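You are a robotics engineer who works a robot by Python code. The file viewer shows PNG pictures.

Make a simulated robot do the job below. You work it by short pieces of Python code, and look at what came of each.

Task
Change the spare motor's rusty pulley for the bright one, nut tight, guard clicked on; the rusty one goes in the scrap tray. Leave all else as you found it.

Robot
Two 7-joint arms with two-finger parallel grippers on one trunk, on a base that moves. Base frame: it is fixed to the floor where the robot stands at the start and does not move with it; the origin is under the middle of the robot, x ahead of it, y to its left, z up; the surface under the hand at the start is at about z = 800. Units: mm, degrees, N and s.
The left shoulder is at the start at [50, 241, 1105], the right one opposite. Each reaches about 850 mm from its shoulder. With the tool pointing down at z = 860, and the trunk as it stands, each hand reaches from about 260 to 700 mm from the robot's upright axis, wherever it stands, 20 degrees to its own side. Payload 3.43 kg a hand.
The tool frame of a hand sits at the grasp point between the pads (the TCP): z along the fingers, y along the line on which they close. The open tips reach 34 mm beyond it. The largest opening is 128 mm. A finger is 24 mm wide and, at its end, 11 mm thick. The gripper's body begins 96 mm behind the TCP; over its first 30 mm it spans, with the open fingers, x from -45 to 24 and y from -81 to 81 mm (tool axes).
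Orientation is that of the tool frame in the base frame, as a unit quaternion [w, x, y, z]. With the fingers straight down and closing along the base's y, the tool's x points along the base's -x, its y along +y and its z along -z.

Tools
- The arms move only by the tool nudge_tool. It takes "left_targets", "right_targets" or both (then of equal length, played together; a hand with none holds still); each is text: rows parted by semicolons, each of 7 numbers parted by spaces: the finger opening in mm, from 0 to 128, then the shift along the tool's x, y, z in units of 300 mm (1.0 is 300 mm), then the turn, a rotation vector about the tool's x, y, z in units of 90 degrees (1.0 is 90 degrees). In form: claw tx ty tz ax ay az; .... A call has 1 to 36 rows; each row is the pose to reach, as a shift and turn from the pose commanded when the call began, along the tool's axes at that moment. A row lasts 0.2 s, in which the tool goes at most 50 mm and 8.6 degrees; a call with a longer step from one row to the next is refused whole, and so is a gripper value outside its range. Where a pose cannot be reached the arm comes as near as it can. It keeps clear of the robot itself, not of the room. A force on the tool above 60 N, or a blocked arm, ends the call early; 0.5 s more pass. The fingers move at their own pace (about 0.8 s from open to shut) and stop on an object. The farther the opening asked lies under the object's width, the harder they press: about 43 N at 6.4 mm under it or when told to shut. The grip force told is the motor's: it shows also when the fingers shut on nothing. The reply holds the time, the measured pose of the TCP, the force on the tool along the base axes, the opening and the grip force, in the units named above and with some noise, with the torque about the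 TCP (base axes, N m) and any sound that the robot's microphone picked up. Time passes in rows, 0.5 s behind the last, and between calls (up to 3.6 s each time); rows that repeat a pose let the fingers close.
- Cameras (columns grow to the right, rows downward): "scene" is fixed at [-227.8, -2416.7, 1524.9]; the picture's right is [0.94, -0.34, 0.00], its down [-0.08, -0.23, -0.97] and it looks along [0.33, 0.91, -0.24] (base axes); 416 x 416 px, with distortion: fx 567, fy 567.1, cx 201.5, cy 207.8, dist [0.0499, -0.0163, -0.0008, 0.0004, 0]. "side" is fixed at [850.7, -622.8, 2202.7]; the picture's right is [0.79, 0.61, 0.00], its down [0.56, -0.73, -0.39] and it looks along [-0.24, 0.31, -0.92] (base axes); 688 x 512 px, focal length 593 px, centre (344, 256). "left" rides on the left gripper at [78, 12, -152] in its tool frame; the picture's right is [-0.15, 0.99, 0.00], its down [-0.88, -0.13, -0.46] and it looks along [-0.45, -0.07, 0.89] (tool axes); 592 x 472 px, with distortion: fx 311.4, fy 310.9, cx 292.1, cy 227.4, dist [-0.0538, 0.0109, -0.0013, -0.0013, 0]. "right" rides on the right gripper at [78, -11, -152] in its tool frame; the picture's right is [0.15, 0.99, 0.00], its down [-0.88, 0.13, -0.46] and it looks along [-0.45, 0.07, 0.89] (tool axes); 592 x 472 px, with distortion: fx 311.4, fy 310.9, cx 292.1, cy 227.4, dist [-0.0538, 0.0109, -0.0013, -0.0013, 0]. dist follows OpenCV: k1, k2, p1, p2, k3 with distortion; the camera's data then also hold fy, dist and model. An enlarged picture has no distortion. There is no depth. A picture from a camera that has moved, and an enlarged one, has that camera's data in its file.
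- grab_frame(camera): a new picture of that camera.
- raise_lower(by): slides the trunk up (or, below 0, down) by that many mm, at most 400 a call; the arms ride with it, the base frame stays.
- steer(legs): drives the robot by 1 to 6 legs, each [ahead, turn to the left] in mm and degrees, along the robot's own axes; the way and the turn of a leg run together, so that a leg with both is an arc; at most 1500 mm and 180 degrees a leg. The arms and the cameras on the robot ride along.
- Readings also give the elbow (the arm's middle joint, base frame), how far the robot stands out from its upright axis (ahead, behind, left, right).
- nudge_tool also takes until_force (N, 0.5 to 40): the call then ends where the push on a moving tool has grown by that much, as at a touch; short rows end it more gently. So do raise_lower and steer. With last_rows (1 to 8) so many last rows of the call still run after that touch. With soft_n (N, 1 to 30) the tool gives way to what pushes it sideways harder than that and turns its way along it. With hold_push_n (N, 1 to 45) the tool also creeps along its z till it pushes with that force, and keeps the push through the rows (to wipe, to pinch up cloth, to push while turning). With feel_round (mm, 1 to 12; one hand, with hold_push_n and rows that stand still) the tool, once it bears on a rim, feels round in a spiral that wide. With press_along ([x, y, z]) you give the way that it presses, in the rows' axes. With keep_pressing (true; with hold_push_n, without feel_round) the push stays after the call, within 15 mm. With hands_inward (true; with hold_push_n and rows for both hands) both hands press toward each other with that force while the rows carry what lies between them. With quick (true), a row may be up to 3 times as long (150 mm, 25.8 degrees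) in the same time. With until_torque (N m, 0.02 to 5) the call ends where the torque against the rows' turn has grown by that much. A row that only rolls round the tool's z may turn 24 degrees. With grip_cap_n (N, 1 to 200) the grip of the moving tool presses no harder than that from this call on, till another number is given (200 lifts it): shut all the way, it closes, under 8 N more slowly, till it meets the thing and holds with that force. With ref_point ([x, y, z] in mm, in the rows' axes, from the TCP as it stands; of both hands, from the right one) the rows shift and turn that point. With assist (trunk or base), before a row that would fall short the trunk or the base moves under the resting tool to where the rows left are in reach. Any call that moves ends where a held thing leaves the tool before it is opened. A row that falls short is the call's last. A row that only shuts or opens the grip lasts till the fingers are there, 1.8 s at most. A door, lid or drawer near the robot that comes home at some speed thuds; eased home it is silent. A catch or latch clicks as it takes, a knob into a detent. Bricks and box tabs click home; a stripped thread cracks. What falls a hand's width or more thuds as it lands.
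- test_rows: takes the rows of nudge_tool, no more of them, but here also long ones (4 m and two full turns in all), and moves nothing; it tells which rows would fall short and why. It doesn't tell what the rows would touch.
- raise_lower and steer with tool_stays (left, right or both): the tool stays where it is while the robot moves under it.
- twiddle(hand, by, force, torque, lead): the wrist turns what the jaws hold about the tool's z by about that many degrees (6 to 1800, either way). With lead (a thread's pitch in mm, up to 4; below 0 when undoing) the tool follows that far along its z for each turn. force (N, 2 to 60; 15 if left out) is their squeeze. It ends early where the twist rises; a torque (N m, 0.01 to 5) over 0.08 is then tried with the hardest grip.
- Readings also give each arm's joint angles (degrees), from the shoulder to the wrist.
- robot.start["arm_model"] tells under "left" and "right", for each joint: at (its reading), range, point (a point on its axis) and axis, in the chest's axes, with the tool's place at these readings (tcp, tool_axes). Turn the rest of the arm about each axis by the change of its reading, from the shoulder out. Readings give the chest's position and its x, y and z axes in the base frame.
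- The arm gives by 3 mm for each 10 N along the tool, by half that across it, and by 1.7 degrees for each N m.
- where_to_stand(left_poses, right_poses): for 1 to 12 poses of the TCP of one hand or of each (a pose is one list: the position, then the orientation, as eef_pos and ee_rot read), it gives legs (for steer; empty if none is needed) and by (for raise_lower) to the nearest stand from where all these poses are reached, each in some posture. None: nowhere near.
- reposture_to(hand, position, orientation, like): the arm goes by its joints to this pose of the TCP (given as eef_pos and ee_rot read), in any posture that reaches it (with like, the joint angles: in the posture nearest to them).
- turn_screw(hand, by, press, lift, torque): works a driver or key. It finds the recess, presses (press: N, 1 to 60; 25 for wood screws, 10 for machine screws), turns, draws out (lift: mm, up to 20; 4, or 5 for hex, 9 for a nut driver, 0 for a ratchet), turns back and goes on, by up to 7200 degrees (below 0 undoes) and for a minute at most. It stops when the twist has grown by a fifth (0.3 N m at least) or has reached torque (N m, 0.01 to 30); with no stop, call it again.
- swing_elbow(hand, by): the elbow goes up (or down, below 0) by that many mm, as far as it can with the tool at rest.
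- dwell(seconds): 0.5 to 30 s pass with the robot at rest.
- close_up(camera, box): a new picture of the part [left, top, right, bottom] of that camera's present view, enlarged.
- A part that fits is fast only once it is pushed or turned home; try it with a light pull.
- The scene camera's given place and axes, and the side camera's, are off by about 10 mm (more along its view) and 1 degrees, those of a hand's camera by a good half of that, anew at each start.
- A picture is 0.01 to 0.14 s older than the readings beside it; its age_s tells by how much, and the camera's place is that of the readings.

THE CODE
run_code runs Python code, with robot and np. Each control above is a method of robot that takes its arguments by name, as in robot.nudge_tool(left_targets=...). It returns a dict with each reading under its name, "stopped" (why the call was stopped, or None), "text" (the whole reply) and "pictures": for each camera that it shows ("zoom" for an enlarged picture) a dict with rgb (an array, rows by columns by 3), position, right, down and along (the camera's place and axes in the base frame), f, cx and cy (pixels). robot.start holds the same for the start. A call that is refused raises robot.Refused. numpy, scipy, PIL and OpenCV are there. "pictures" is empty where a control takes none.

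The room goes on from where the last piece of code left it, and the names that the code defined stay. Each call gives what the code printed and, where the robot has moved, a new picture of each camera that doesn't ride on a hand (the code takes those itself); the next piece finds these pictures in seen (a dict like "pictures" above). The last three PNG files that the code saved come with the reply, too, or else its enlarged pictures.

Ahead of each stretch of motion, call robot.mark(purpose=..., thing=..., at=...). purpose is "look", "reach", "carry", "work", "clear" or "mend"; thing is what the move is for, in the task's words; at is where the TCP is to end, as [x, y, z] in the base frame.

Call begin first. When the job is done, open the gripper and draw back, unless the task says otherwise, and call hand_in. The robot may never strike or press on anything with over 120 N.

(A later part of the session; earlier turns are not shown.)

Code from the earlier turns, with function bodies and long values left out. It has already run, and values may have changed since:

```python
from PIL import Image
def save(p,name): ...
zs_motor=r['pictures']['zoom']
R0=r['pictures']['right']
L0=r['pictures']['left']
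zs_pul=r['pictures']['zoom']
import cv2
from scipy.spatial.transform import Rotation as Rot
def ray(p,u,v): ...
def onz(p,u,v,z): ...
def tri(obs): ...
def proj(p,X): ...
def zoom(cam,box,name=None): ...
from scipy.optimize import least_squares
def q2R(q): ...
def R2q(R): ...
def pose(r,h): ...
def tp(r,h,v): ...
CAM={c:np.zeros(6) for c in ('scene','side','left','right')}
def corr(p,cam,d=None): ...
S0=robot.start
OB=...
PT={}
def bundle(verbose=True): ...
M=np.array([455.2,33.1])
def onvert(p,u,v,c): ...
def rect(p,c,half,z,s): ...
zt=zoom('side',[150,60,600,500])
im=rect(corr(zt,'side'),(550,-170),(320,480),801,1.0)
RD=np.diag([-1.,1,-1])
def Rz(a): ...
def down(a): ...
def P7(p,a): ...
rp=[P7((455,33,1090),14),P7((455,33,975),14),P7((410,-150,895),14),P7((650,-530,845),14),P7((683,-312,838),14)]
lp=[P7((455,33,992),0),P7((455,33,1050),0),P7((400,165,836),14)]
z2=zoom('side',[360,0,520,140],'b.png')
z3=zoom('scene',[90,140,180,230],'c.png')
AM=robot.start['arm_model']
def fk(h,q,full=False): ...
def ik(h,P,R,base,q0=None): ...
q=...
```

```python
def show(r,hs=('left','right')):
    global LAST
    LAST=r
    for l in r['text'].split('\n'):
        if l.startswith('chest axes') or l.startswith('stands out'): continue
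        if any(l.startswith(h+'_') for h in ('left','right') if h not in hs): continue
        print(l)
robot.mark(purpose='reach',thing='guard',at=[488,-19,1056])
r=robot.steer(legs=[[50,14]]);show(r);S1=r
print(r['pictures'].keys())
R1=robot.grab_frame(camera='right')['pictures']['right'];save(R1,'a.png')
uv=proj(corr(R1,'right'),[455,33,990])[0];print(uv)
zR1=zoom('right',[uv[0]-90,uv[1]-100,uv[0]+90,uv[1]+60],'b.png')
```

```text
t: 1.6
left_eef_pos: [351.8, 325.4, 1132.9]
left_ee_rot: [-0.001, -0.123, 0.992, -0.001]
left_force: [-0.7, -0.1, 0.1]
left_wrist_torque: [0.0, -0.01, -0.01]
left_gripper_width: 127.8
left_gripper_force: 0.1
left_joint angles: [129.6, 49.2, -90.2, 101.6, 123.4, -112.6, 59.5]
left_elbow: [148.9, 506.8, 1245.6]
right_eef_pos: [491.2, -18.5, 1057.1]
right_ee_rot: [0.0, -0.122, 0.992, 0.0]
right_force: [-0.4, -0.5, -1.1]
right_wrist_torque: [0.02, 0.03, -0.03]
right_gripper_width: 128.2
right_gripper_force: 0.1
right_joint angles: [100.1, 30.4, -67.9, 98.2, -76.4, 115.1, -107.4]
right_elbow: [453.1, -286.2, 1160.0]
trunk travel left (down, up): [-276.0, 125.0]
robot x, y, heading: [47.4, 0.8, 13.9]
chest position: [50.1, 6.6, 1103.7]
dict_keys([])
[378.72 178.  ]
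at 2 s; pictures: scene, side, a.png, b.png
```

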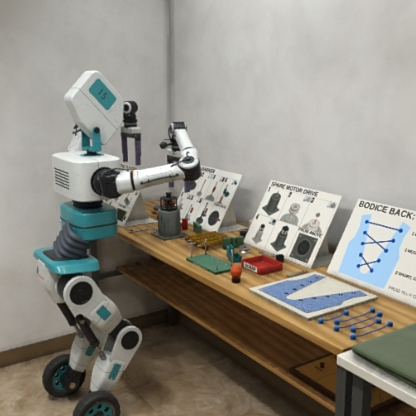

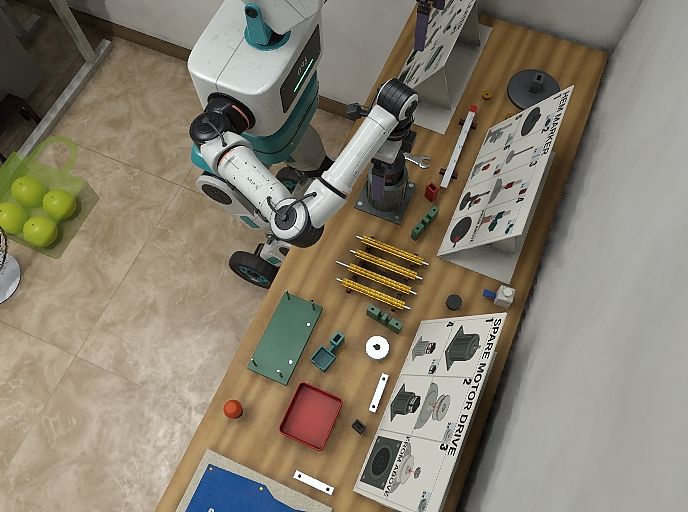

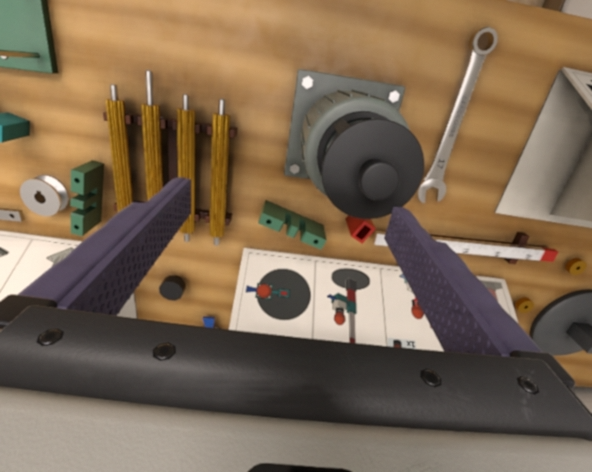

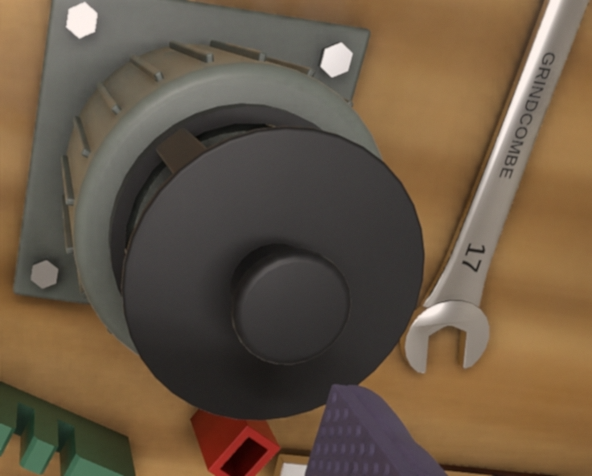

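```python
def circ(c,r,n=72,R=np.eye(3)):
    t=np.linspace(0,2*np.pi,n,endpoint=False);return np.array(c,float)+(R@np.stack([r*np.cos(t),r*np.sin(t),0*t])).T
def overlay(p,cam,sets,name,s=2):
    q=corr(p,cam);im=cv2.resize(np.ascontiguousarray(p['rgb']),None,fx=s,fy=s,interpolation=cv2.INTER_CUBIC)
    cols=[(0,255,0),(255,255,0),(0,255,255),(255,0,255),(255,0,0)]
    for i,X in enumerate(sets):
        for u,v in proj(q,X): cv2.circle(im,(int(round((u+.5)*s-.5)),int(round((v+.5)*s-.5))),1,cols[i%5],-1)
    Image.fromarray(im).save(name)
q=corr(zR1,'right')
for n,u,v in [('A',81.5,20),('B',336,60),('C',44.5,274),('red',244,459),('knob',292,307),('jaw1',423,375),('jaw2',466,369)]:
    print(n,onz(q,u,v,PT[n][2])-PT[n])
overlay(zR1,'right',[circ([*M,979.7],38.5),circ([*M,998],14)],'a.png')
zs1=zoom('scene',[135,170,205,240],'b.png')
zR1p=zoom('right',[0,155,100,235],'c.png')
```

```text
A [ 0.66 -1.5   0.  ]
B [ 0.31 -1.85  0.  ]
C [ 0.26 -1.48  0.  ]
red [ 0.86 -1.71  0.  ]
knob [-0.78 -2.16  0.  ]
jaw1 [ 0.76 -0.7   0.  ]
jaw2 [ 0.32 -0.98  0.  ]
at 2 s; pictures: a.png, b.png, c.png
```

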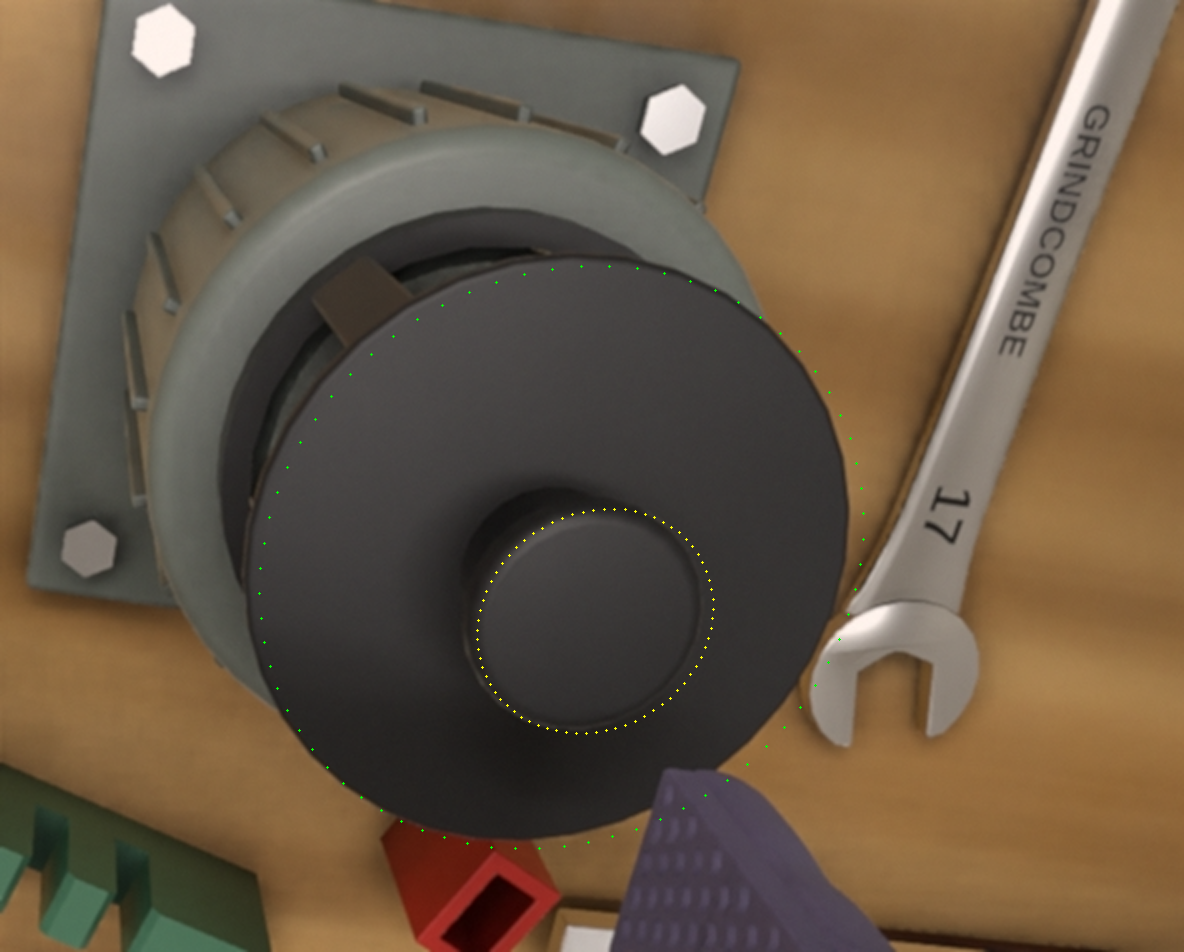

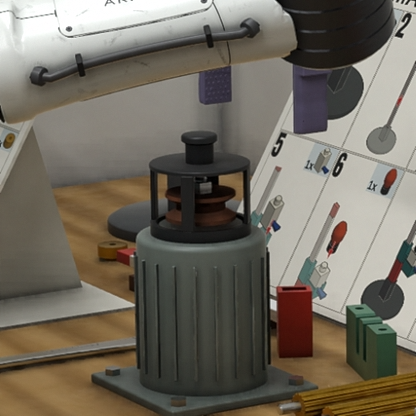

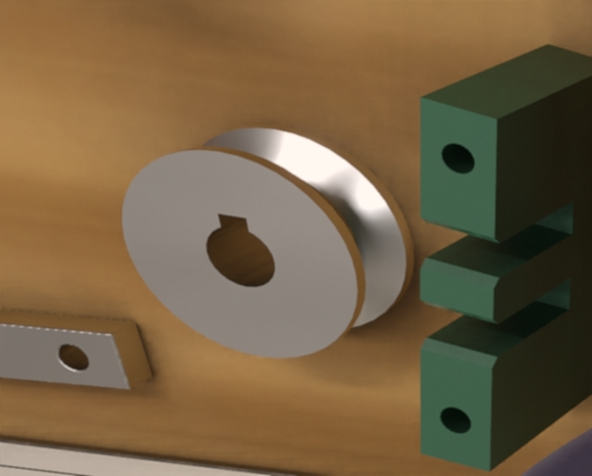

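```python
for n,u,v in [('A',81.5,20),('B',336,60),('C',44.5,274),('red',244,459),('knob',292,307),('jaw1',423,375),('jaw2',466,369)]: OB[n].append((zR1,'right',u,v))
OB['pul'].append((zR1p,'right',240.5,256));OB['gh1'].append((zR1p,'right',458,158));OB['bar'].append((zR1p,'right',73.5,358));OB['gh2'][2]=(zR1p,'right',455.5,420)
bundle(False);print({k:PT[k] for k in('A','B','C','D','knob','pul')},CAM['right'])
M=np.mean([PT[k][:2] for k in 'ABCD']+[PT['knob'][:2]]*4,0);print(M)
from scipy.ndimage import uniform_filter1d
CMD={h:list(pose(S1,h))+[128.] for h in('left','right')}
def path(h,wps,v=40,w=7.5,blend=40,nmin=2):
    p0,R0_,g0=CMD[h];Ps=[np.array(p0)];Rs=[R0_];Gs=[g0]
    for p,R,g in wps:
        Ps.append(Ps[-1] if p is None else np.array(p,float));Rs.append(Rs[-1] if R is None else R);Gs.append(Gs[-1] if g is None else g)
    D=[]
    for i in range(len(wps)):
        rv=Rot.from_matrix(Rs[i].T@Rs[i+1]).as_rotvec()
        L=max(np.linalg.norm(Ps[i+1]-Ps[i]),np.degrees(np.linalg.norm(rv))*v/w,0.5);n=int(np.ceil(L*2))
        for t in np.linspace(0,1,n+1)[(1 if i else 0):]:
            qq=Rot.from_matrix(Rs[i]@Rot.from_rotvec(rv*t).as_matrix()).as_quat()
            if D and qq@D[-1][3:7]<0: qq=-qq
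            D.append(np.concatenate([Ps[i]+(Ps[i+1]-Ps[i])*t,qq,[Gs[i]+(Gs[i+1]-Gs[i])*t]]))
    D=np.array(D);k=int(min(blend,len(D)-2))
    if len(wps)>1 and k>0:
        E=np.concatenate([2*D[0]-D[k:0:-1],D,2*D[-1]-D[-2:-k-2:-1]]);g=D[:,7].copy();D=uniform_filter1d(E,2*k+1,axis=0)[k:-k];D[:,7]=g
    L=(len(D)-1)/2;n=nmin
    while True:
        i=np.arange(n);sp=np.minimum(1,np.minimum((i+1)/3.,(n-i)/3.5))
        if L*sp.max()/sp.sum()<=v*max(sp.max(),.35): break
        n+=1
    s=np.cumsum(sp)/sp.sum()*(len(D)-1)
    O=np.stack([np.interp(s,np.arange(len(D)),D[:,j]) for j in range(8)],1)
    return [(o[:3],Rot.from_quat(o[3:7]).as_matrix(),o[7]) for o in O]
def rows(h,ps):
    p0,R0_,_=CMD[h];out=[]
    for p,R,g in ps:
        t=R0_.T@(p-p0)/300;a=Rot.from_matrix(R0_.T@R).as_rotvec()/(np.pi/2)
        out.append('%.2f '%np.clip(g,0,128)+' '.join('%.5f'%x for x in (*t,*a)))
    return '; '.join(out)
def sync(r,h,k=1.):
    p,R=pose(r,h);p0,R0_,g=CMD[h]
    CMD[h]=[p0+(p-p0)*k,R0_@Rot.from_rotvec(k*Rot.from_matrix(R0_.T@R).as_rotvec()).as_matrix(),g]
def play(pl,test=False,**kw):
    n=max(len(p) for p in pl.values());pl={h:p+[p[-1]]*(n-len(p)) for h,p in pl.items()}
    a={h+'_targets':rows(h,p) for h,p in pl.items()}
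    if test: r=robot.test_rows(**a);print(n,'rows:',r['text']);return r
    r=robot.nudge_tool(**a,**kw)
    for h,p in pl.items():
        CMD[h]=list(p[-1])
        far=np.linalg.norm(pose(r,h)[0]-p[-1][0])
        if r['stopped'] or 'hold_push_n' in kw or 'soft_n' in kw: sync(r,h)
        elif np.linalg.norm(r[h+'_force'])<3: sync(r,h,.35 if far<3 else 1)
    show(r,tuple(pl));return r
def go(h,wps,v=40,w=7.5,blend=40,test=False,hold=0,**kw):
    p=path(h,wps,v,w,blend);return play({h:p+[p[-1]]*hold},test,**kw)
def grip(h,g,**kw): return play({h:[(CMD[h][0],CMD[h][1],g)]},**kw)
def yaw(R): return float(np.degrees(np.arctan2(-R[0,1],R[1,1])))
def zat(cam,X,w,name=None,dv=0):
    p=robot.grab_frame(camera=cam)['pictures'][cam];u,v=proj(corr(p,cam),X)[0];H,W=p['rgb'].shape[:2];hh=w*H/W
    u=np.clip(u,w/2,W-w/2);v=np.clip(v+dv,hh/2,H-hh/2)
    return zoom(cam,[u-w/2,v-hh/2,u+w/2,v+hh/2],name)
wp=[([*M,1050],down(14),60),([*M,1017],None,52)]
go('right',wp,v=25,blend=25,test=True)
robot.mark(purpose='reach',thing='guard',at=[*M,1017])
r=go('right',wp,v=25,blend=25)
z=zat('right',[*M,985],170);overlay(z,'right',[circ([*M,979.7],38.5),circ([*M,998],14),circ(tp(r,'right',(0,0,19)),14)],'a.png')
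zs2=zoom('scene',[135,170,205,240],'b.png')
```

```text
{'A': array([419.  , -30.1 , 815.78]), 'B': array([394.71,  70.1 , 815.34]), 'C': array([518.64,  -5.23, 816.95]), 'D': array([494.61,  94.16, 817.1 ]), 'knob': array([ 454.8 ,   31.3 , 1000.99]), 'pul': array([ 681.47, -311.02,  823.96])} [-0.   -4.28  2.16  0.08 -0.34  0.4 ]
[455.77  31.77]
7 rows: every row is in reach
t: 3.3
right_eef_pos: [454.4, 30.9, 1017.0]
right_ee_rot: [0.0, -0.122, 0.993, 0.003]
right_force: [-0.3, 0.8, -0.1]
right_wrist_torque: [0.01, 0.0, -0.04]
right_gripper_width: 51.9
right_gripper_force: 0.0
right_joint angles: [110.3, 26.3, -86.7, 102.4, -69.3, 97.6, -101.8]
right_elbow: [446.9, -263.8, 1204.9]
right joints allow a turn about the tool's z of: [310.0, -70.0]
trunk travel left (down, up): [-276.0, 125.0]
robot x, y, heading: [47.7, 0.8, 13.9]
chest position: [50.4, 6.5, 1103.4]
at 3 s; pictures: scene, side, a.png, b.png
```

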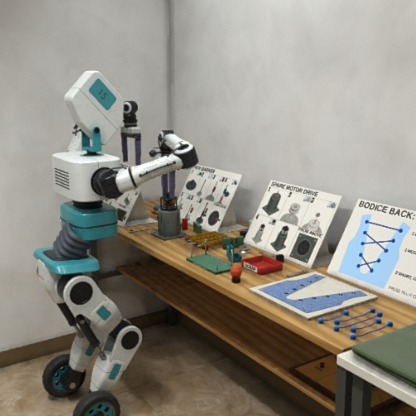

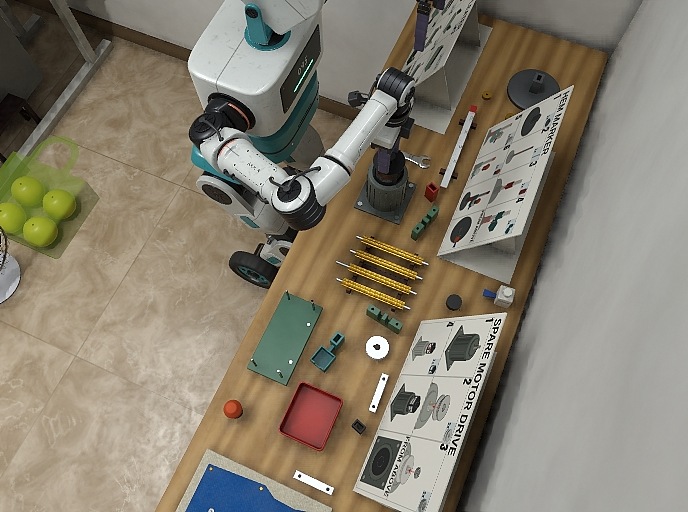

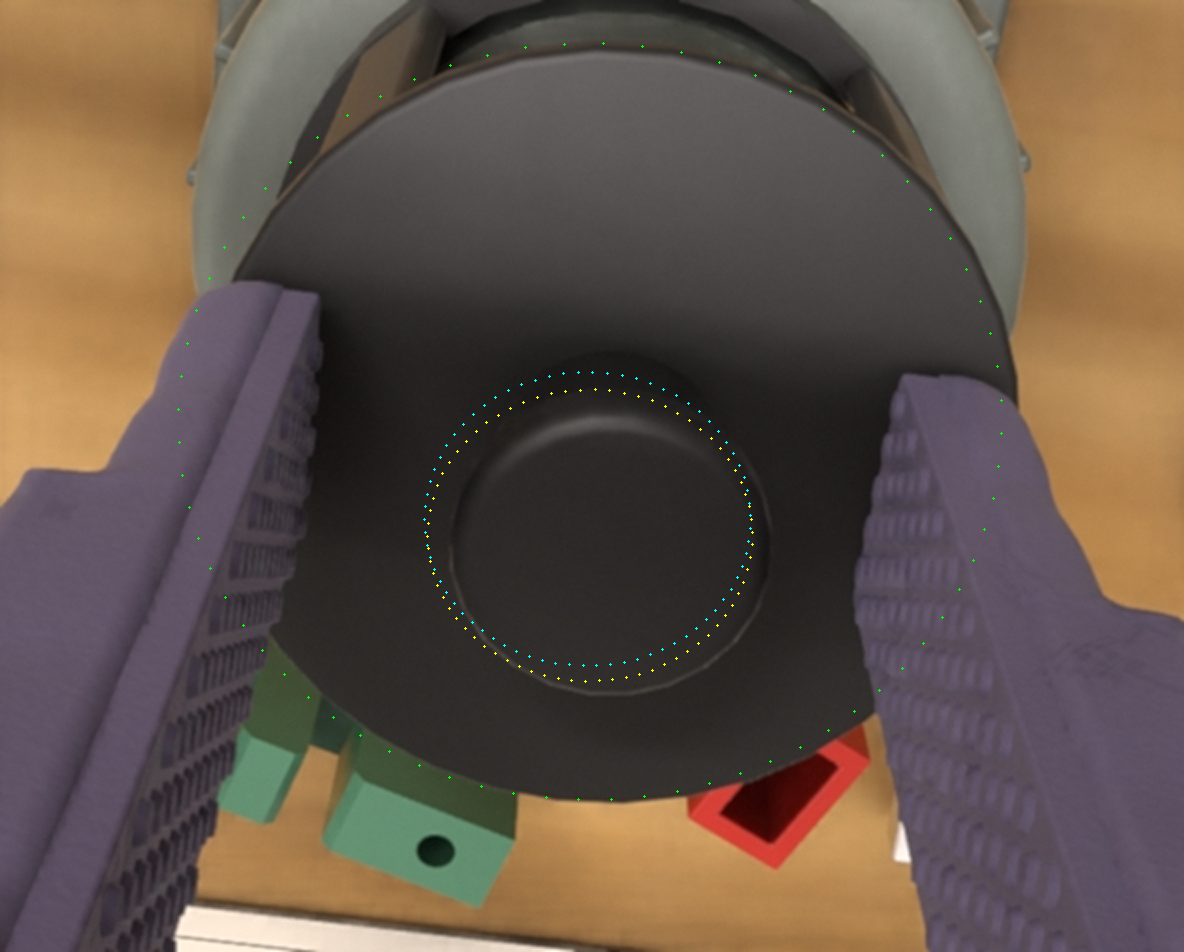

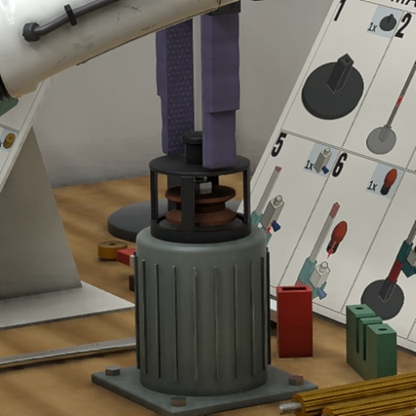

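```python
S2=r;zG=z
def toolcam(p,h,r):
    q=corr(p,h);P,R=pose(r,h)
    q['position']=R.T@(q['position']-P)
    for k in('right','down','along'): q[k]=R.T@q[k]
    return q
def fitc(q,uv,z):
    X=np.array([onz(q,u,v,z)[:2] for u,v in uv])
    s=least_squares(lambda c:np.linalg.norm(X-c[:2],axis=1)-c[2],[*X.mean(0),10],loss='soft_l1',f_scale=.15)
    return s.x,np.std(s.fun)
def h2(l): return [((u+.5)/2-.5,(v+.5)/2-.5) for u,v in l]
q=toolcam(z,'right',r);print(q['position'])
for zz in (35,37,39): print(zz,fitc(q,h2([(620,52),(620,801),(1017,390),(240,280),(272,638),(875,715)]),zz))
for zz in (17,19,21): print(zz,fitc(q,h2([(451,540),(772,540),(610,695),(485,640),(730,650)]),zz))
for u,v in h2([(319,294),(902,376),(855,590)]): print(onz(q,u,v,34))
print(CMD['right'][0])
```

```text
[  79.79   -9.45 -148.04]
35 (array([-0.83,  2.26, 37.73]), np.float64(0.14492881183868345))
37 (array([-1.71,  2.39, 38.15]), np.float64(0.14652305378493313))
39 (array([-2.59,  2.52, 38.56]), np.float64(0.14811781949540956))
17 (array([-1.82,  2.37, 13.78]), np.float64(0.038603236613697495))
19 (array([-2.81,  2.51, 13.95]), np.float64(0.03907162698828454))
21 (array([-3.8 ,  2.66, 14.12]), np.float64(0.03954005139246341))
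[ 12.   -25.84  34.  ]
[11.45 27.08 34.  ]
[-10.61  27.01  34.  ]
[ 455.29   31.46 1017.  ]
at 3 s; pictures: none, as the robot has not moved
```

```python
def rel(h,v): return CMD[h][0]+CMD[h][1]@np.array(v,float)
p=rel('right',(-2,1.8,0.5));R=CMD['right'][1]
robot.mark(purpose='reach',thing='guard',at=p.tolist())
r=play({'right':[(p,R,40),(p,R,0),(p,R,0)]});SG=r
zG2=zat('right',[*M,985],170,'a.png')
```

```text
t: 4.4
right_eef_pos: [455.6, 33.9, 1014.9]
right_ee_rot: [-0.001, -0.121, 0.993, 0.002]
right_force: [0.8, -0.7, -0.3]
right_mean force: [-0.26, -0.21, 0.15]
right_wrist_torque: [-0.02, 0.02, 0.0]
right_gripper_width: 25.7
right_gripper_force: 43.4
right_joint angles: [110.1, 25.8, -86.8, 101.7, -69.6, 97.6, -102.0]
right_elbow: [445.8, -262.3, 1206.2]
right joints allow a turn about the tool's z of: [310.0, -70.0]
trunk travel left (down, up): [-276.0, 125.0]
robot x, y, heading: [47.7, 0.8, 13.9]
chest position: [50.4, 6.4, 1103.4]
at 4 s; pictures: scene, side, a.png
```

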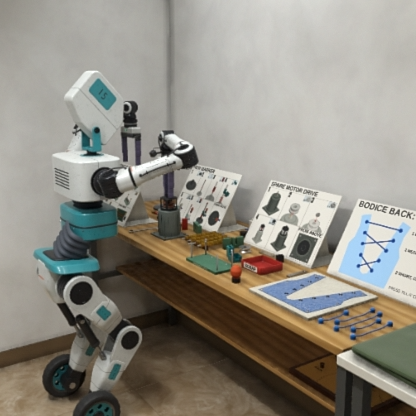

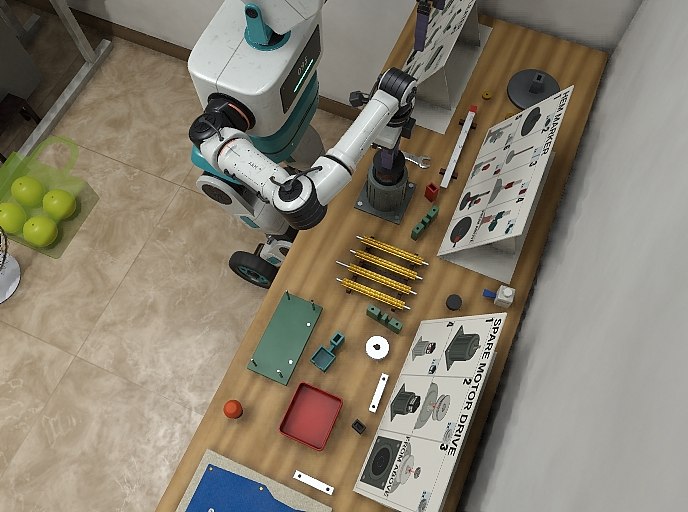

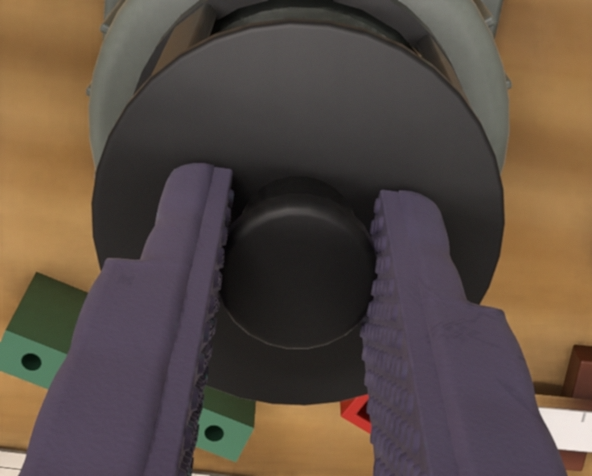

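```python
GG=[CMD['right'][0].copy(),CMD['right'][1].copy()];print(GG[0])
robot.mark(purpose='work',thing='guard',at=(GG[0]+[0,0,18]).tolist())
r=go('right',[(GG[0]+[0,0,18],None,None)],v=5,until_force=38)
z=zat('right',[*M,1003],170,'a.png')
zs2=zoom('scene',[135,170,205,240],'b.png')
```

```text
[ 456.38   33.77 1015.94]
t: 5.9
right_eef_pos: [456.7, 34.2, 1034.5]
right_ee_rot: [-0.001, -0.122, 0.993, 0.002]
right_force: [-0.7, -0.3, -1.0]
right_wrist_torque: [0.01, -0.03, 0.02]
right_gripper_width: 25.7
right_gripper_force: 43.0
right_joint angles: [111.5, 25.4, -85.5, 100.0, -68.1, 99.5, -102.6]
right_elbow: [447.0, -262.2, 1212.4]
right joints allow a turn about the tool's z of: [310.0, -70.0]
trunk travel left (down, up): [-276.0, 125.0]
robot x, y, heading: [47.7, 0.8, 13.9]
chest position: [50.4, 6.5, 1103.4]
heard: pop
at 6 s; pictures: scene, side, a.png, b.png
```

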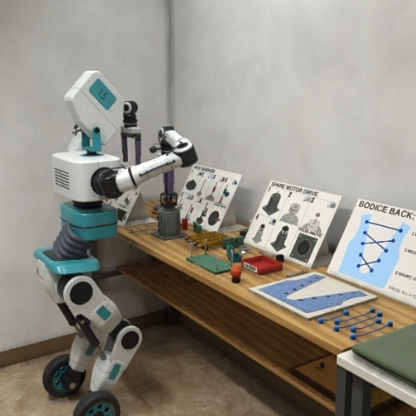

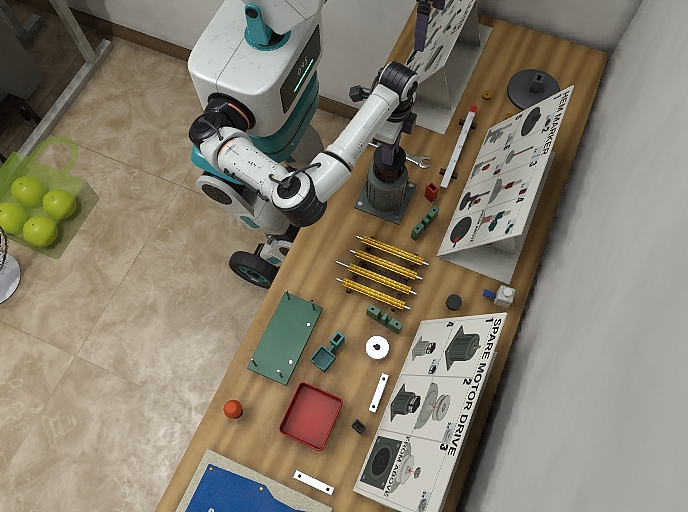

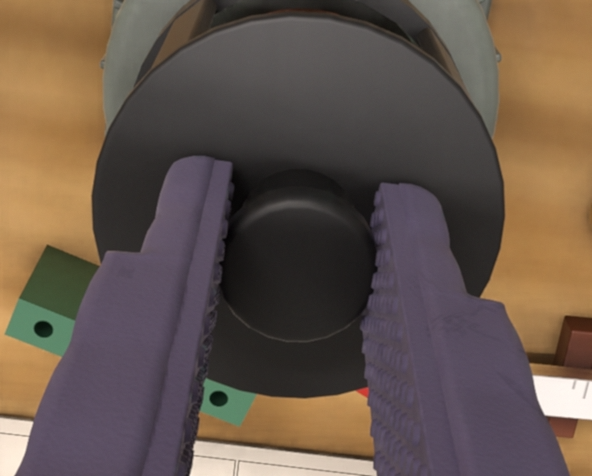

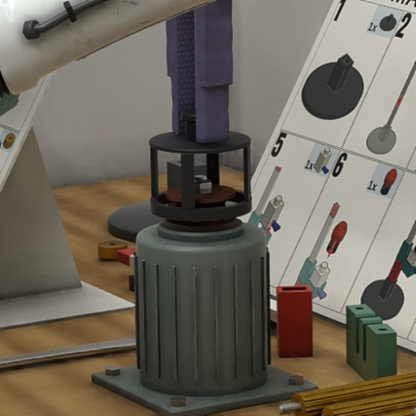

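```python
GP=np.array([410.,-155.])
wp=[([*GG[0][:2],1095],GG[1],None),([425,-100,1095],None,None),([*GP,1020],None,None),([*GP,906],None,None)]
t=go('right',wp,v=40,blend=22,test=True)
if 'every row' in t['text']:
    robot.mark(purpose='carry',thing='guard',at=[*GP,896])
    r=go('right',wp,v=40,blend=22)
    if not r['stopped']: r=go('right',[([*GP,890],None,None)],v=3,until_force=3)
zs3=zoom('scene',[135,170,205,240],'a.png')
zS3=zat('side',[*M,950],115,'b.png')
```

```text
13 rows: every row is in reach
t: 8.8
right_eef_pos: [409.3, -155.8, 905.0]
right_ee_rot: [-0.001, -0.122, 0.993, 0.0]
right_force: [0.2, -0.3, -0.6]
right_wrist_torque: [0.0, -0.02, 0.03]
right_gripper_width: 25.7
right_gripper_force: 43.2
right_joint angles: [105.5, 66.7, -97.9, 136.8, -81.3, 89.8, -110.2]
right_elbow: [357.8, -452.5, 1139.5]
right joints allow a turn about the tool's z of: [280.0, -60.0]
trunk travel left (down, up): [-276.0, 125.0]
robot x, y, heading: [47.7, 0.8, 13.9]
chest position: [50.5, 6.4, 1103.7]
t: 10.6
right_eef_pos: [409.7, -155.1, 889.3]
right_ee_rot: [0.0, -0.121, 0.993, 0.0]
right_force: [0.2, -0.4, 0.9]
right_wrist_torque: [0.0, 0.03, -0.01]
right_gripper_width: 25.7
right_gripper_force: 42.8
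right_joint angles: [103.3, 66.8, -99.2, 137.1, -84.3, 88.2, -110.1]
right_elbow: [356.8, -449.9, 1134.4]
right joints allow a turn about the tool's z of: [280.0, -60.0]
trunk travel left (down, up): [-276.0, 125.0]
robot x, y, heading: [47.7, 0.8, 13.9]
chest position: [50.4, 6.5, 1103.7]
at 11 s; pictures: scene, side, a.png, b.png
```

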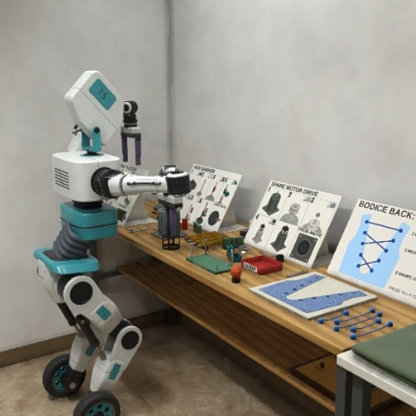

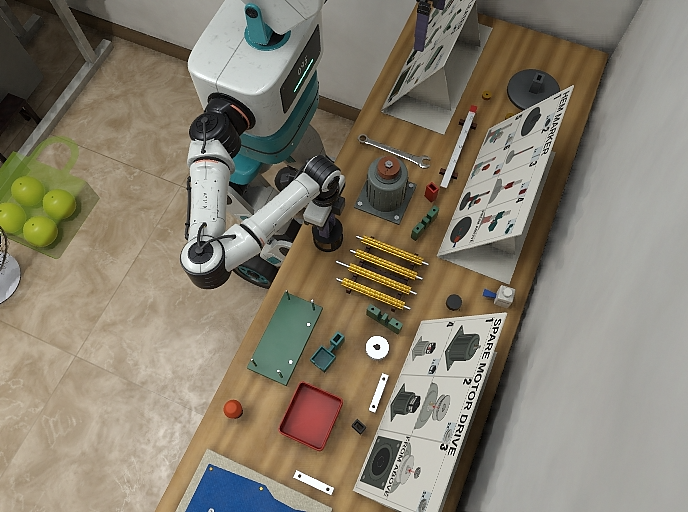

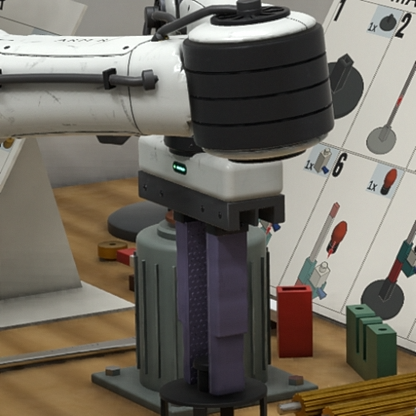

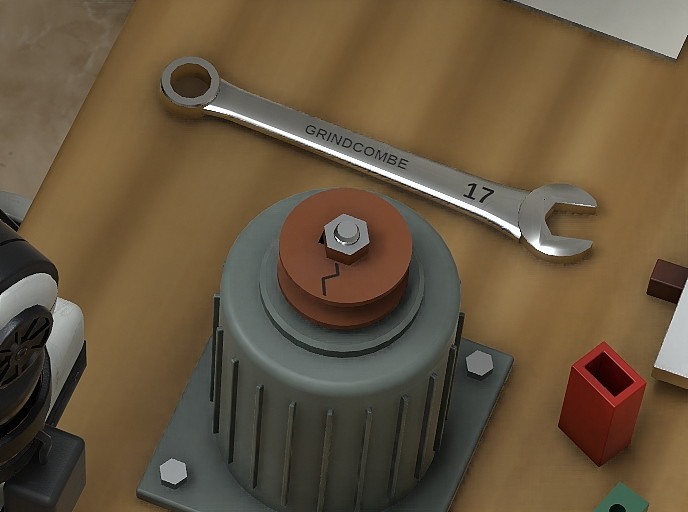

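```python
zs4=zat('scene',[*GP,830],70,'a.png')
z=zat('right',[*GP,840],260,'b.png')
im=rect(corr(zS3,'side'),M,(35,35),965,10);Image.fromarray(im).save('c.png')
```

```text
at 11 s; pictures: a.png, b.png, c.png
```

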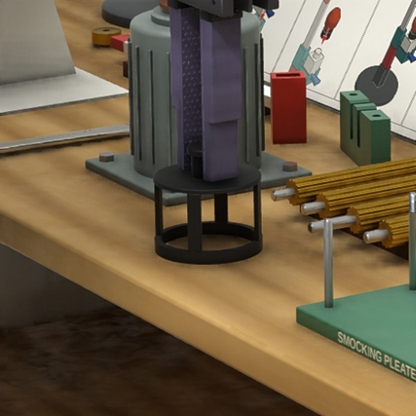

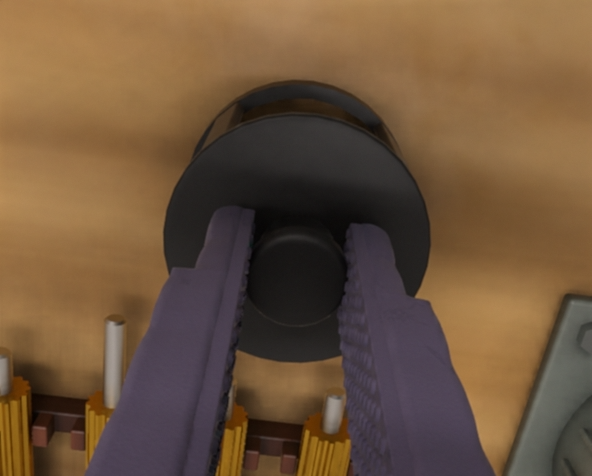

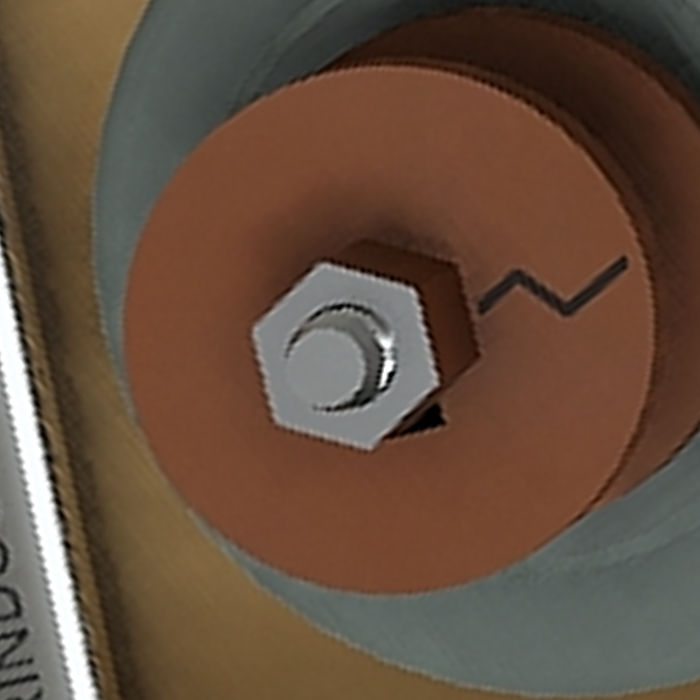

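```python
GPK=[CMD['right'][0].copy(),CMD['right'][1].copy()]
M=np.array([456.,33.])
robot.mark(purpose='clear',thing='guard',at=[415,-200,1010])
r=play({'right':[(GPK[0]-[0,0,.5],GPK[1],54)]});SGP=r
zGP=zat('right',[*GP,860],170,'c.png')
pr=path('right',[([*GP,935],None,58),([415,-200,1010],None,76)],v=25,blend=18)
pl=path('left',[([405,165,1133],down(-20),80),([*M,1035],down(-46),36)],v=38,blend=50)
t=play({'left':pl,'right':pr},test=True)
if 'every row' in t['text']:
    robot.mark(purpose='reach',thing='nut',at=[*M,1035])
    r=play({'left':pl,'right':pr});S3=r
    zN1=zat('left',[*M,965],130);overlay(zN1,'left',[circ([*M,955],27),circ([*M,966],9.8)],'a.png')
    zs3=zoom('scene',[135,170,205,240],'b.png')
```

```text
t: 11.4
right_eef_pos: [409.7, -155.5, 889.5]
right_ee_rot: [0.0, -0.121, 0.993, 0.0]
right_force: [-0.5, -0.2, -0.9]
right_wrist_torque: [0.01, 0.02, -0.03]
right_gripper_width: 53.6
right_gripper_force: 0.0
right_joint angles: [103.1, 66.8, -99.3, 137.1, -84.5, 88.1, -110.1]
right_elbow: [357.3, -452.6, 1133.4]
right joints allow a turn about the tool's z of: [280.0, -60.0]
trunk travel left (down, up): [-276.0, 125.0]
robot x, y, heading: [47.7, 0.8, 13.9]
chest position: [50.3, 6.5, 1103.6]
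12 rows: every row is in reach
t: 14.3
left_eef_pos: [456.2, 32.2, 1035.5]
left_ee_rot: [0.0, 0.39, 0.921, 0.001]
left_force: [-0.6, 0.0, 0.3]
left_wrist_torque: [0.04, -0.02, 0.0]
left_gripper_width: 35.7
left_gripper_force: 0.0
left_joint angles: [116.7, -0.9, -91.4, 77.7, 116.3, -94.0, 19.1]
left_elbow: [314.1, 293.3, 1244.2]
right_eef_pos: [413.6, -198.9, 1010.8]
right_ee_rot: [0.002, -0.122, 0.993, -0.002]
right_force: [-0.5, 0.0, -0.6]
right_wrist_torque: [0.01, 0.0, 0.01]
right_gripper_width: 74.8
right_gripper_force: 0.0
right_joint angles: [116.9, 72.2, -87.3, 130.0, -65.0, 106.0, -118.4]
right_elbow: [326.8, -474.0, 1157.5]
left joints allow a turn about the tool's z of: [190.0, -180.0]
right joints allow a turn about the tool's z of: [290.0, -50.0]
trunk travel left (down, up): [-276.0, 125.0]
robot x, y, heading: [47.7, 0.8, 13.9]
chest position: [50.3, 6.5, 1103.4]
at 14 s; pictures: scene, side, c.png, a.png, b.png
```

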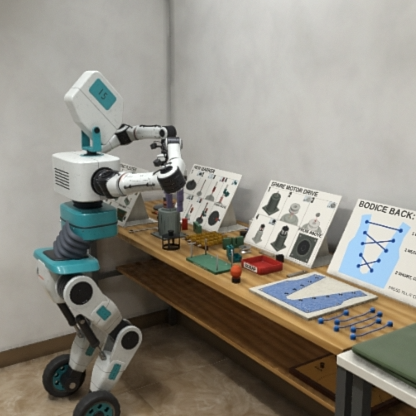

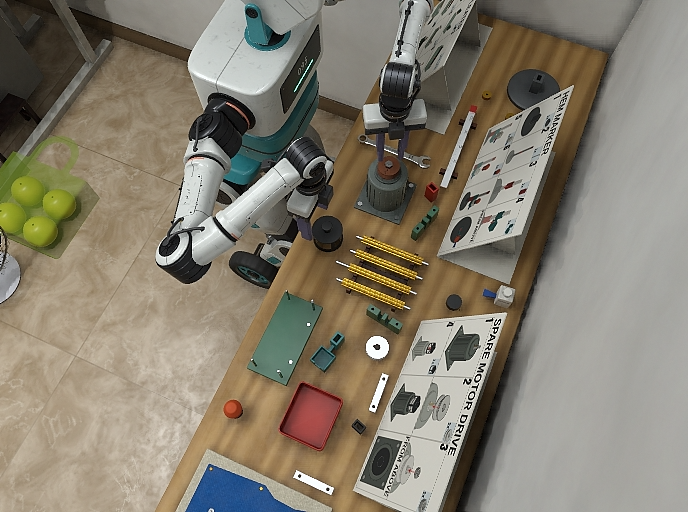

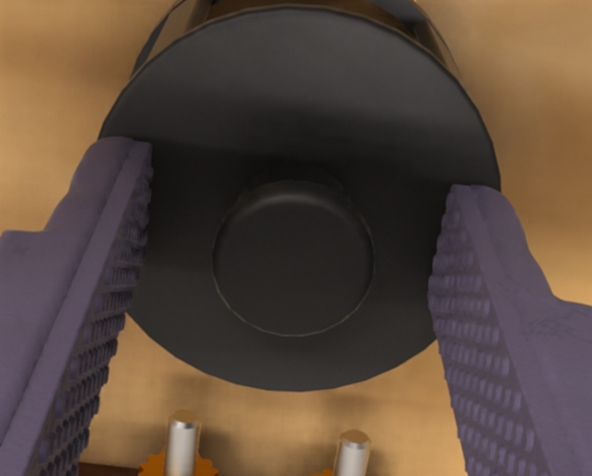

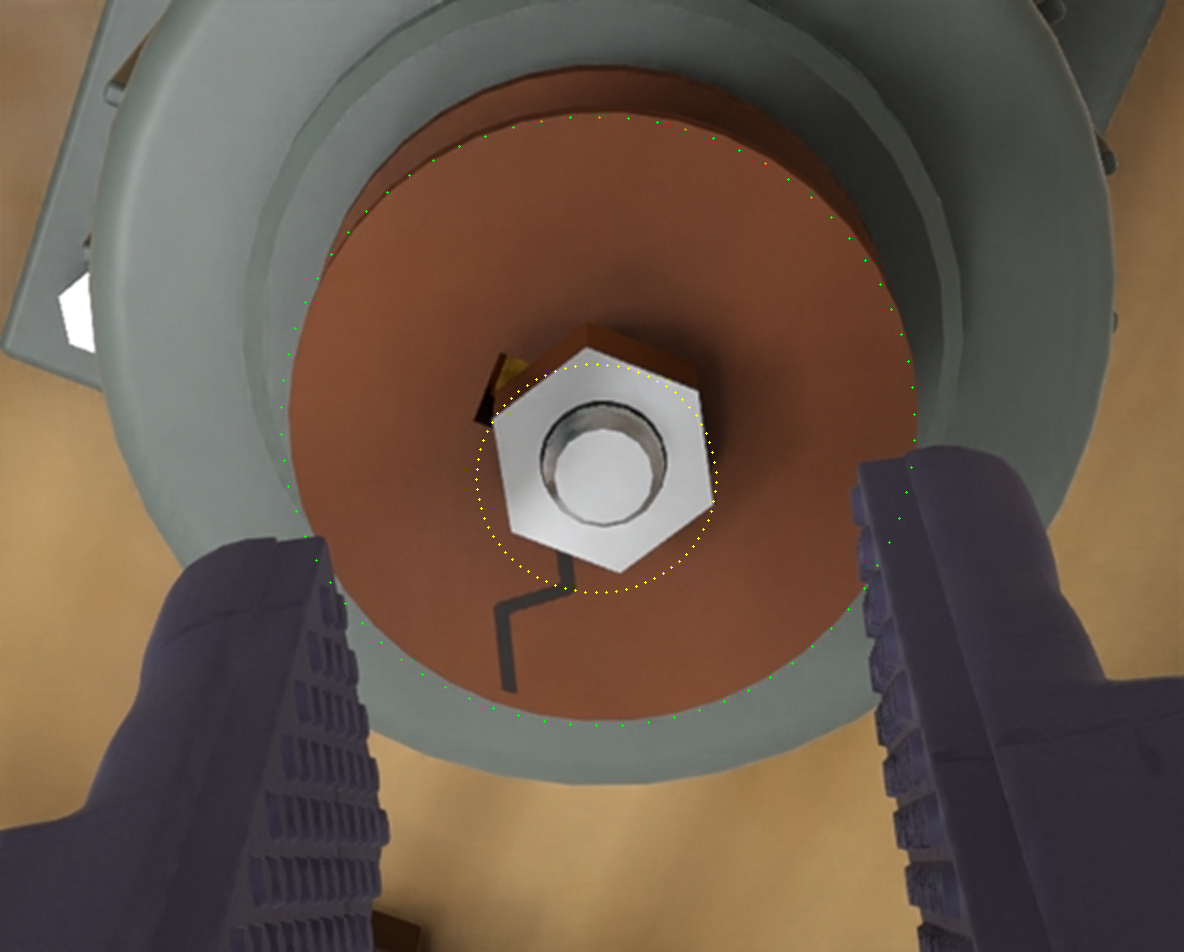

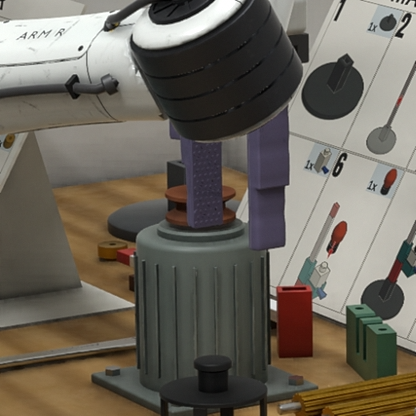

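```python
def vrect(p,c,hw,z0,z1,s):
    o=np.array(p['position']);n=np.array([c[0]-o[0],c[1]-o[1],0]);n/=np.linalg.norm(n);t=np.array([n[1],-n[0],0])
    ii,jj=np.meshgrid(np.arange(int((z1-z0)*s)),np.arange(int(2*hw*s)),indexing='ij')
    X=np.array([c[0],c[1],0])+(jj/s-hw)[...,None]*t+(z1-ii/s)[...,None]*np.array([0,0,1.])
    uv=proj(p,X.reshape(-1,3)).reshape(*ii.shape,2).astype('float32')
    im=cv2.remap(np.ascontiguousarray(p['rgb']),uv[...,0],uv[...,1],cv2.INTER_CUBIC)
    im=(255*(im/255.)**.6).astype('uint8')
    for zz in range(int(z0),int(z1),5):
        y=int((z1-zz)*s);cv2.line(im,(0,y),(14,y),(255,255,0),1);cv2.putText(im,str(zz),(16,y+4),0,.4,(255,255,0));cv2.circle(im,(int(hw*s),y),1,(0,255,0),-1)
    return im
Image.fromarray(np.hstack([vrect(corr(zs1,'scene'),M,42,915,1010,7),vrect(corr(zs2,'scene'),M,42,915,1010,7)])).save('a.png')
q=toolcam(zN1,'left',S3)
hexuv=h2([(587,347),(698,391),(715,503),(622,574),(511,531),(493,419)])
for zz in (68,70,72,74):
    X=np.array([onz(q,u,v,zz) for u,v in hexuv]);c=X.mean(0);print(zz,c,np.linalg.norm(X-c,axis=1).mean(),np.degrees(np.arctan2((X-c)[:,1],(X-c)[:,0])))
for zz in (78,80,82): print(zz,fitc(q,h2([(603,113),(289,415),(916,415),(603,721),(380,632),(826,635),(385,200),(822,200)]),zz))
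for u,v in h2([(326,537),(860,464)]): print(onz(q,u,v,34))
print(tri([(corr(zN1,'left'),*np.mean(hexuv,0)),(corr(zS3,'side'),346.5,234)]))
```

```text
68 [ 2.62  1.27 68.  ] 9.683875465703455 [   0.56   60.15  119.69 -179.81 -119.19  -59.53]
70 [ 1.94  1.14 70.  ] 9.772578470689373 [   0.56   60.15  119.69 -179.81 -119.19  -59.53]
72 [ 1.25  1.02 72.  ] 9.8612814756753 [   0.56   60.15  119.69 -179.81 -119.19  -59.53]
74 [ 0.57  0.89 74.  ] 9.949984480661227 [   0.56   60.15  119.69 -179.81 -119.19  -59.53]
78 (array([ 1.66,  0.95, 26.58]), np.float64(0.11500678293390788))
80 (array([ 1.  ,  0.82, 26.81]), np.float64(0.11604411658876863))
82 (array([ 0.34,  0.7 , 27.04]), np.float64(0.11708216729446586))
[ 11.68 -16.48  34.  ]
[11.52 20.75 34.  ]
(array([455.42,  33.57, 963.33]), array([0.78, 0.78]))
at 14 s; pictures: a.png
```

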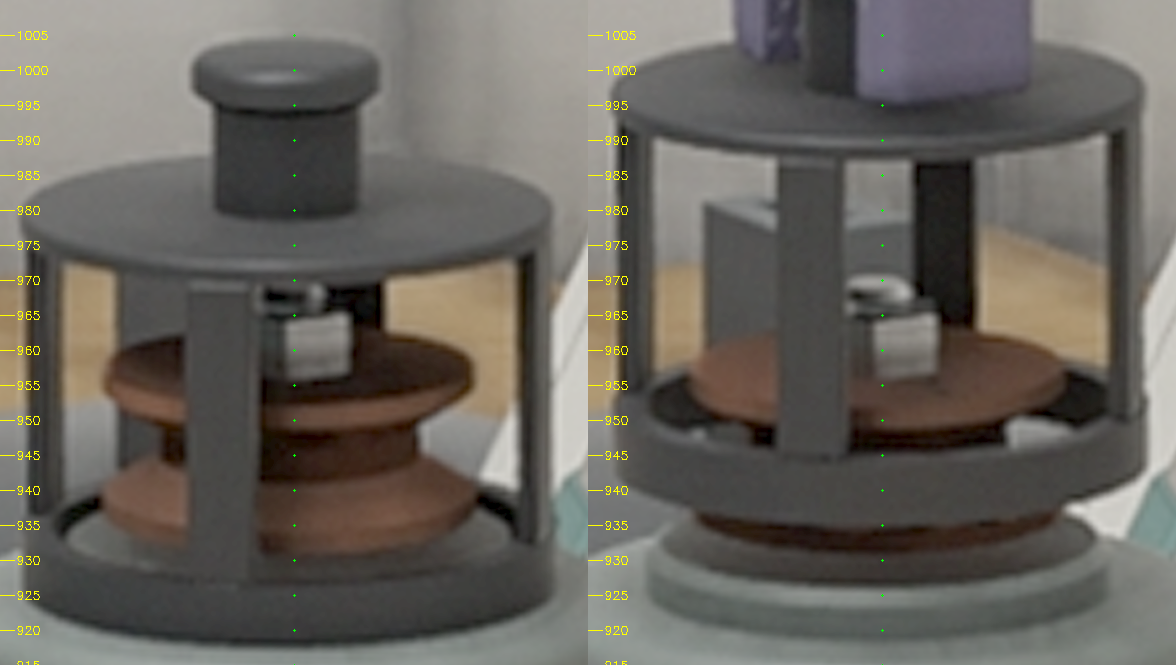

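```python
def rawt(p,h,r):
    P,R=pose(r,h);return R.T@(p['position']-P),R.T@np.stack([p['right'],p['down'],p['along']],1)
np.set_printoptions(precision=3)
for p,h,r_ in [(R0,'right',S0),(R1,'right',S1),(zG,'right',S2),(zG2,'right',SG),(zGP,'right',SGP),(L0,'left',S0),(zN1,'left',S3)]:
    a,b=rawt(p,h,r_);print(h,a,b.T.ravel())
np.set_printoptions(precision=2)
zLf3=zat('left',tp(S3,'left',(0,0,34)),99);overlay(zLf3,'left',[],'a.png')
print(zLf3['position'],zN1['position'])
```

```text
right [  76.88    -9.849 -152.42 ] [ 0.146  0.989  0.001 -0.881  0.131 -0.455 -0.45   0.066  0.89 ]
right [  80.034  -11.346 -151.4  ] [ 0.146  0.989  0.001 -0.88   0.13  -0.457 -0.452  0.066  0.89 ]
right [  76.986   -9.029 -151.913] [ 0.145  0.989  0.001 -0.881  0.13  -0.455 -0.45   0.065  0.89 ]
right [  75.967  -11.936 -153.038] [ 0.148  0.989 -0.    -0.881  0.131 -0.455 -0.45   0.067  0.89 ]
right [  77.683  -10.451 -151.5  ] [ 0.146  0.989 -0.001 -0.88   0.129 -0.457 -0.452  0.068  0.889]
left [  78.084   11.948 -153.868] [-0.147  0.989  0.    -0.88  -0.131 -0.456 -0.451 -0.067  0.89 ]
left [  78.546   13.619 -154.214] [-0.146  0.989  0.    -0.88  -0.13  -0.457 -0.452 -0.067  0.889]
[ 411.2   97.8 1189.8] [ 411.2   97.8 1189.8]
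at 14 s; pictures: a.png
```

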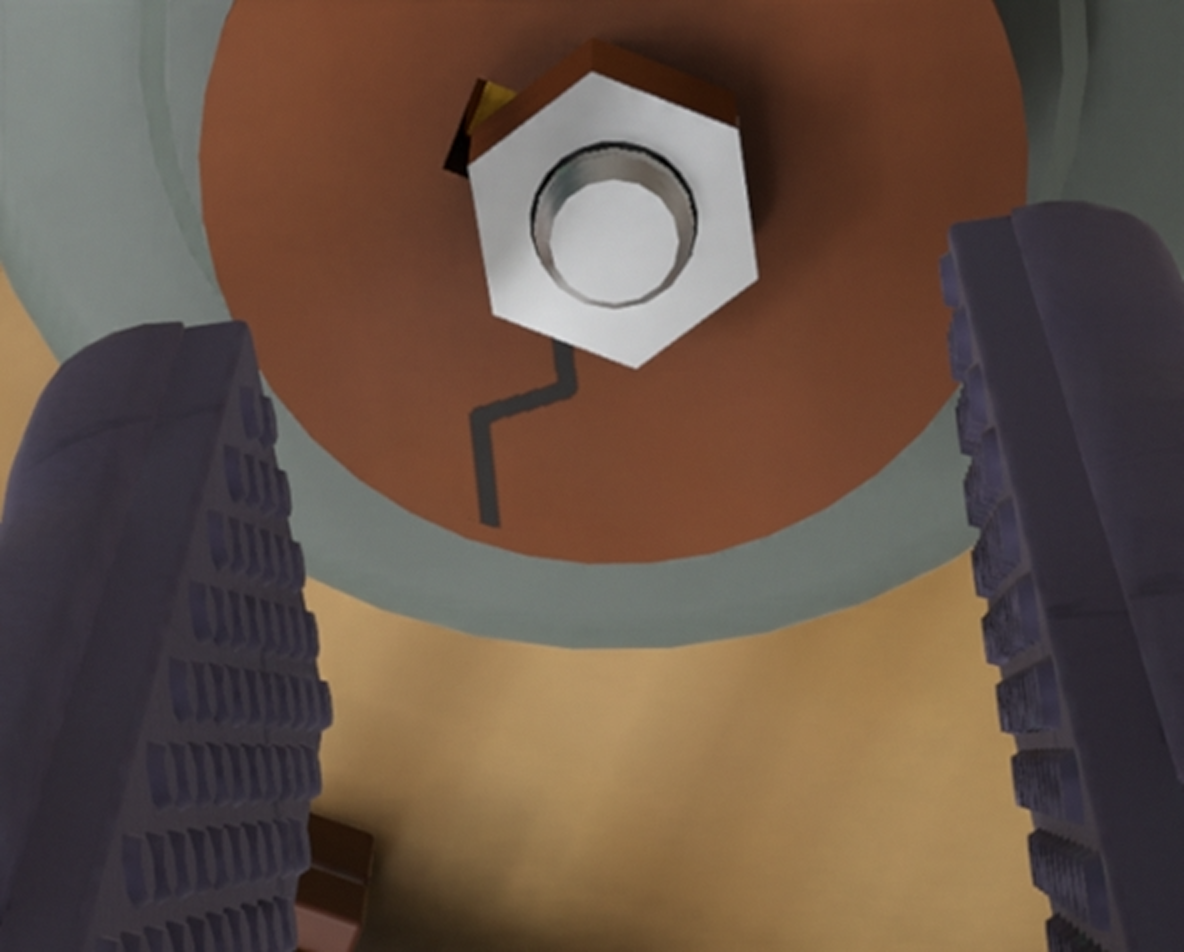

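```python
L3=robot.grab_frame(camera='left')['pictures']['left'];save(L3,'a.png')
zL3s=zat('left',[400,165,805],300,'b.png')
zR3=zat('right',[450,33,890],260,'c.png')
```

```text
at 14 s; pictures: a.png, b.png, c.png
```

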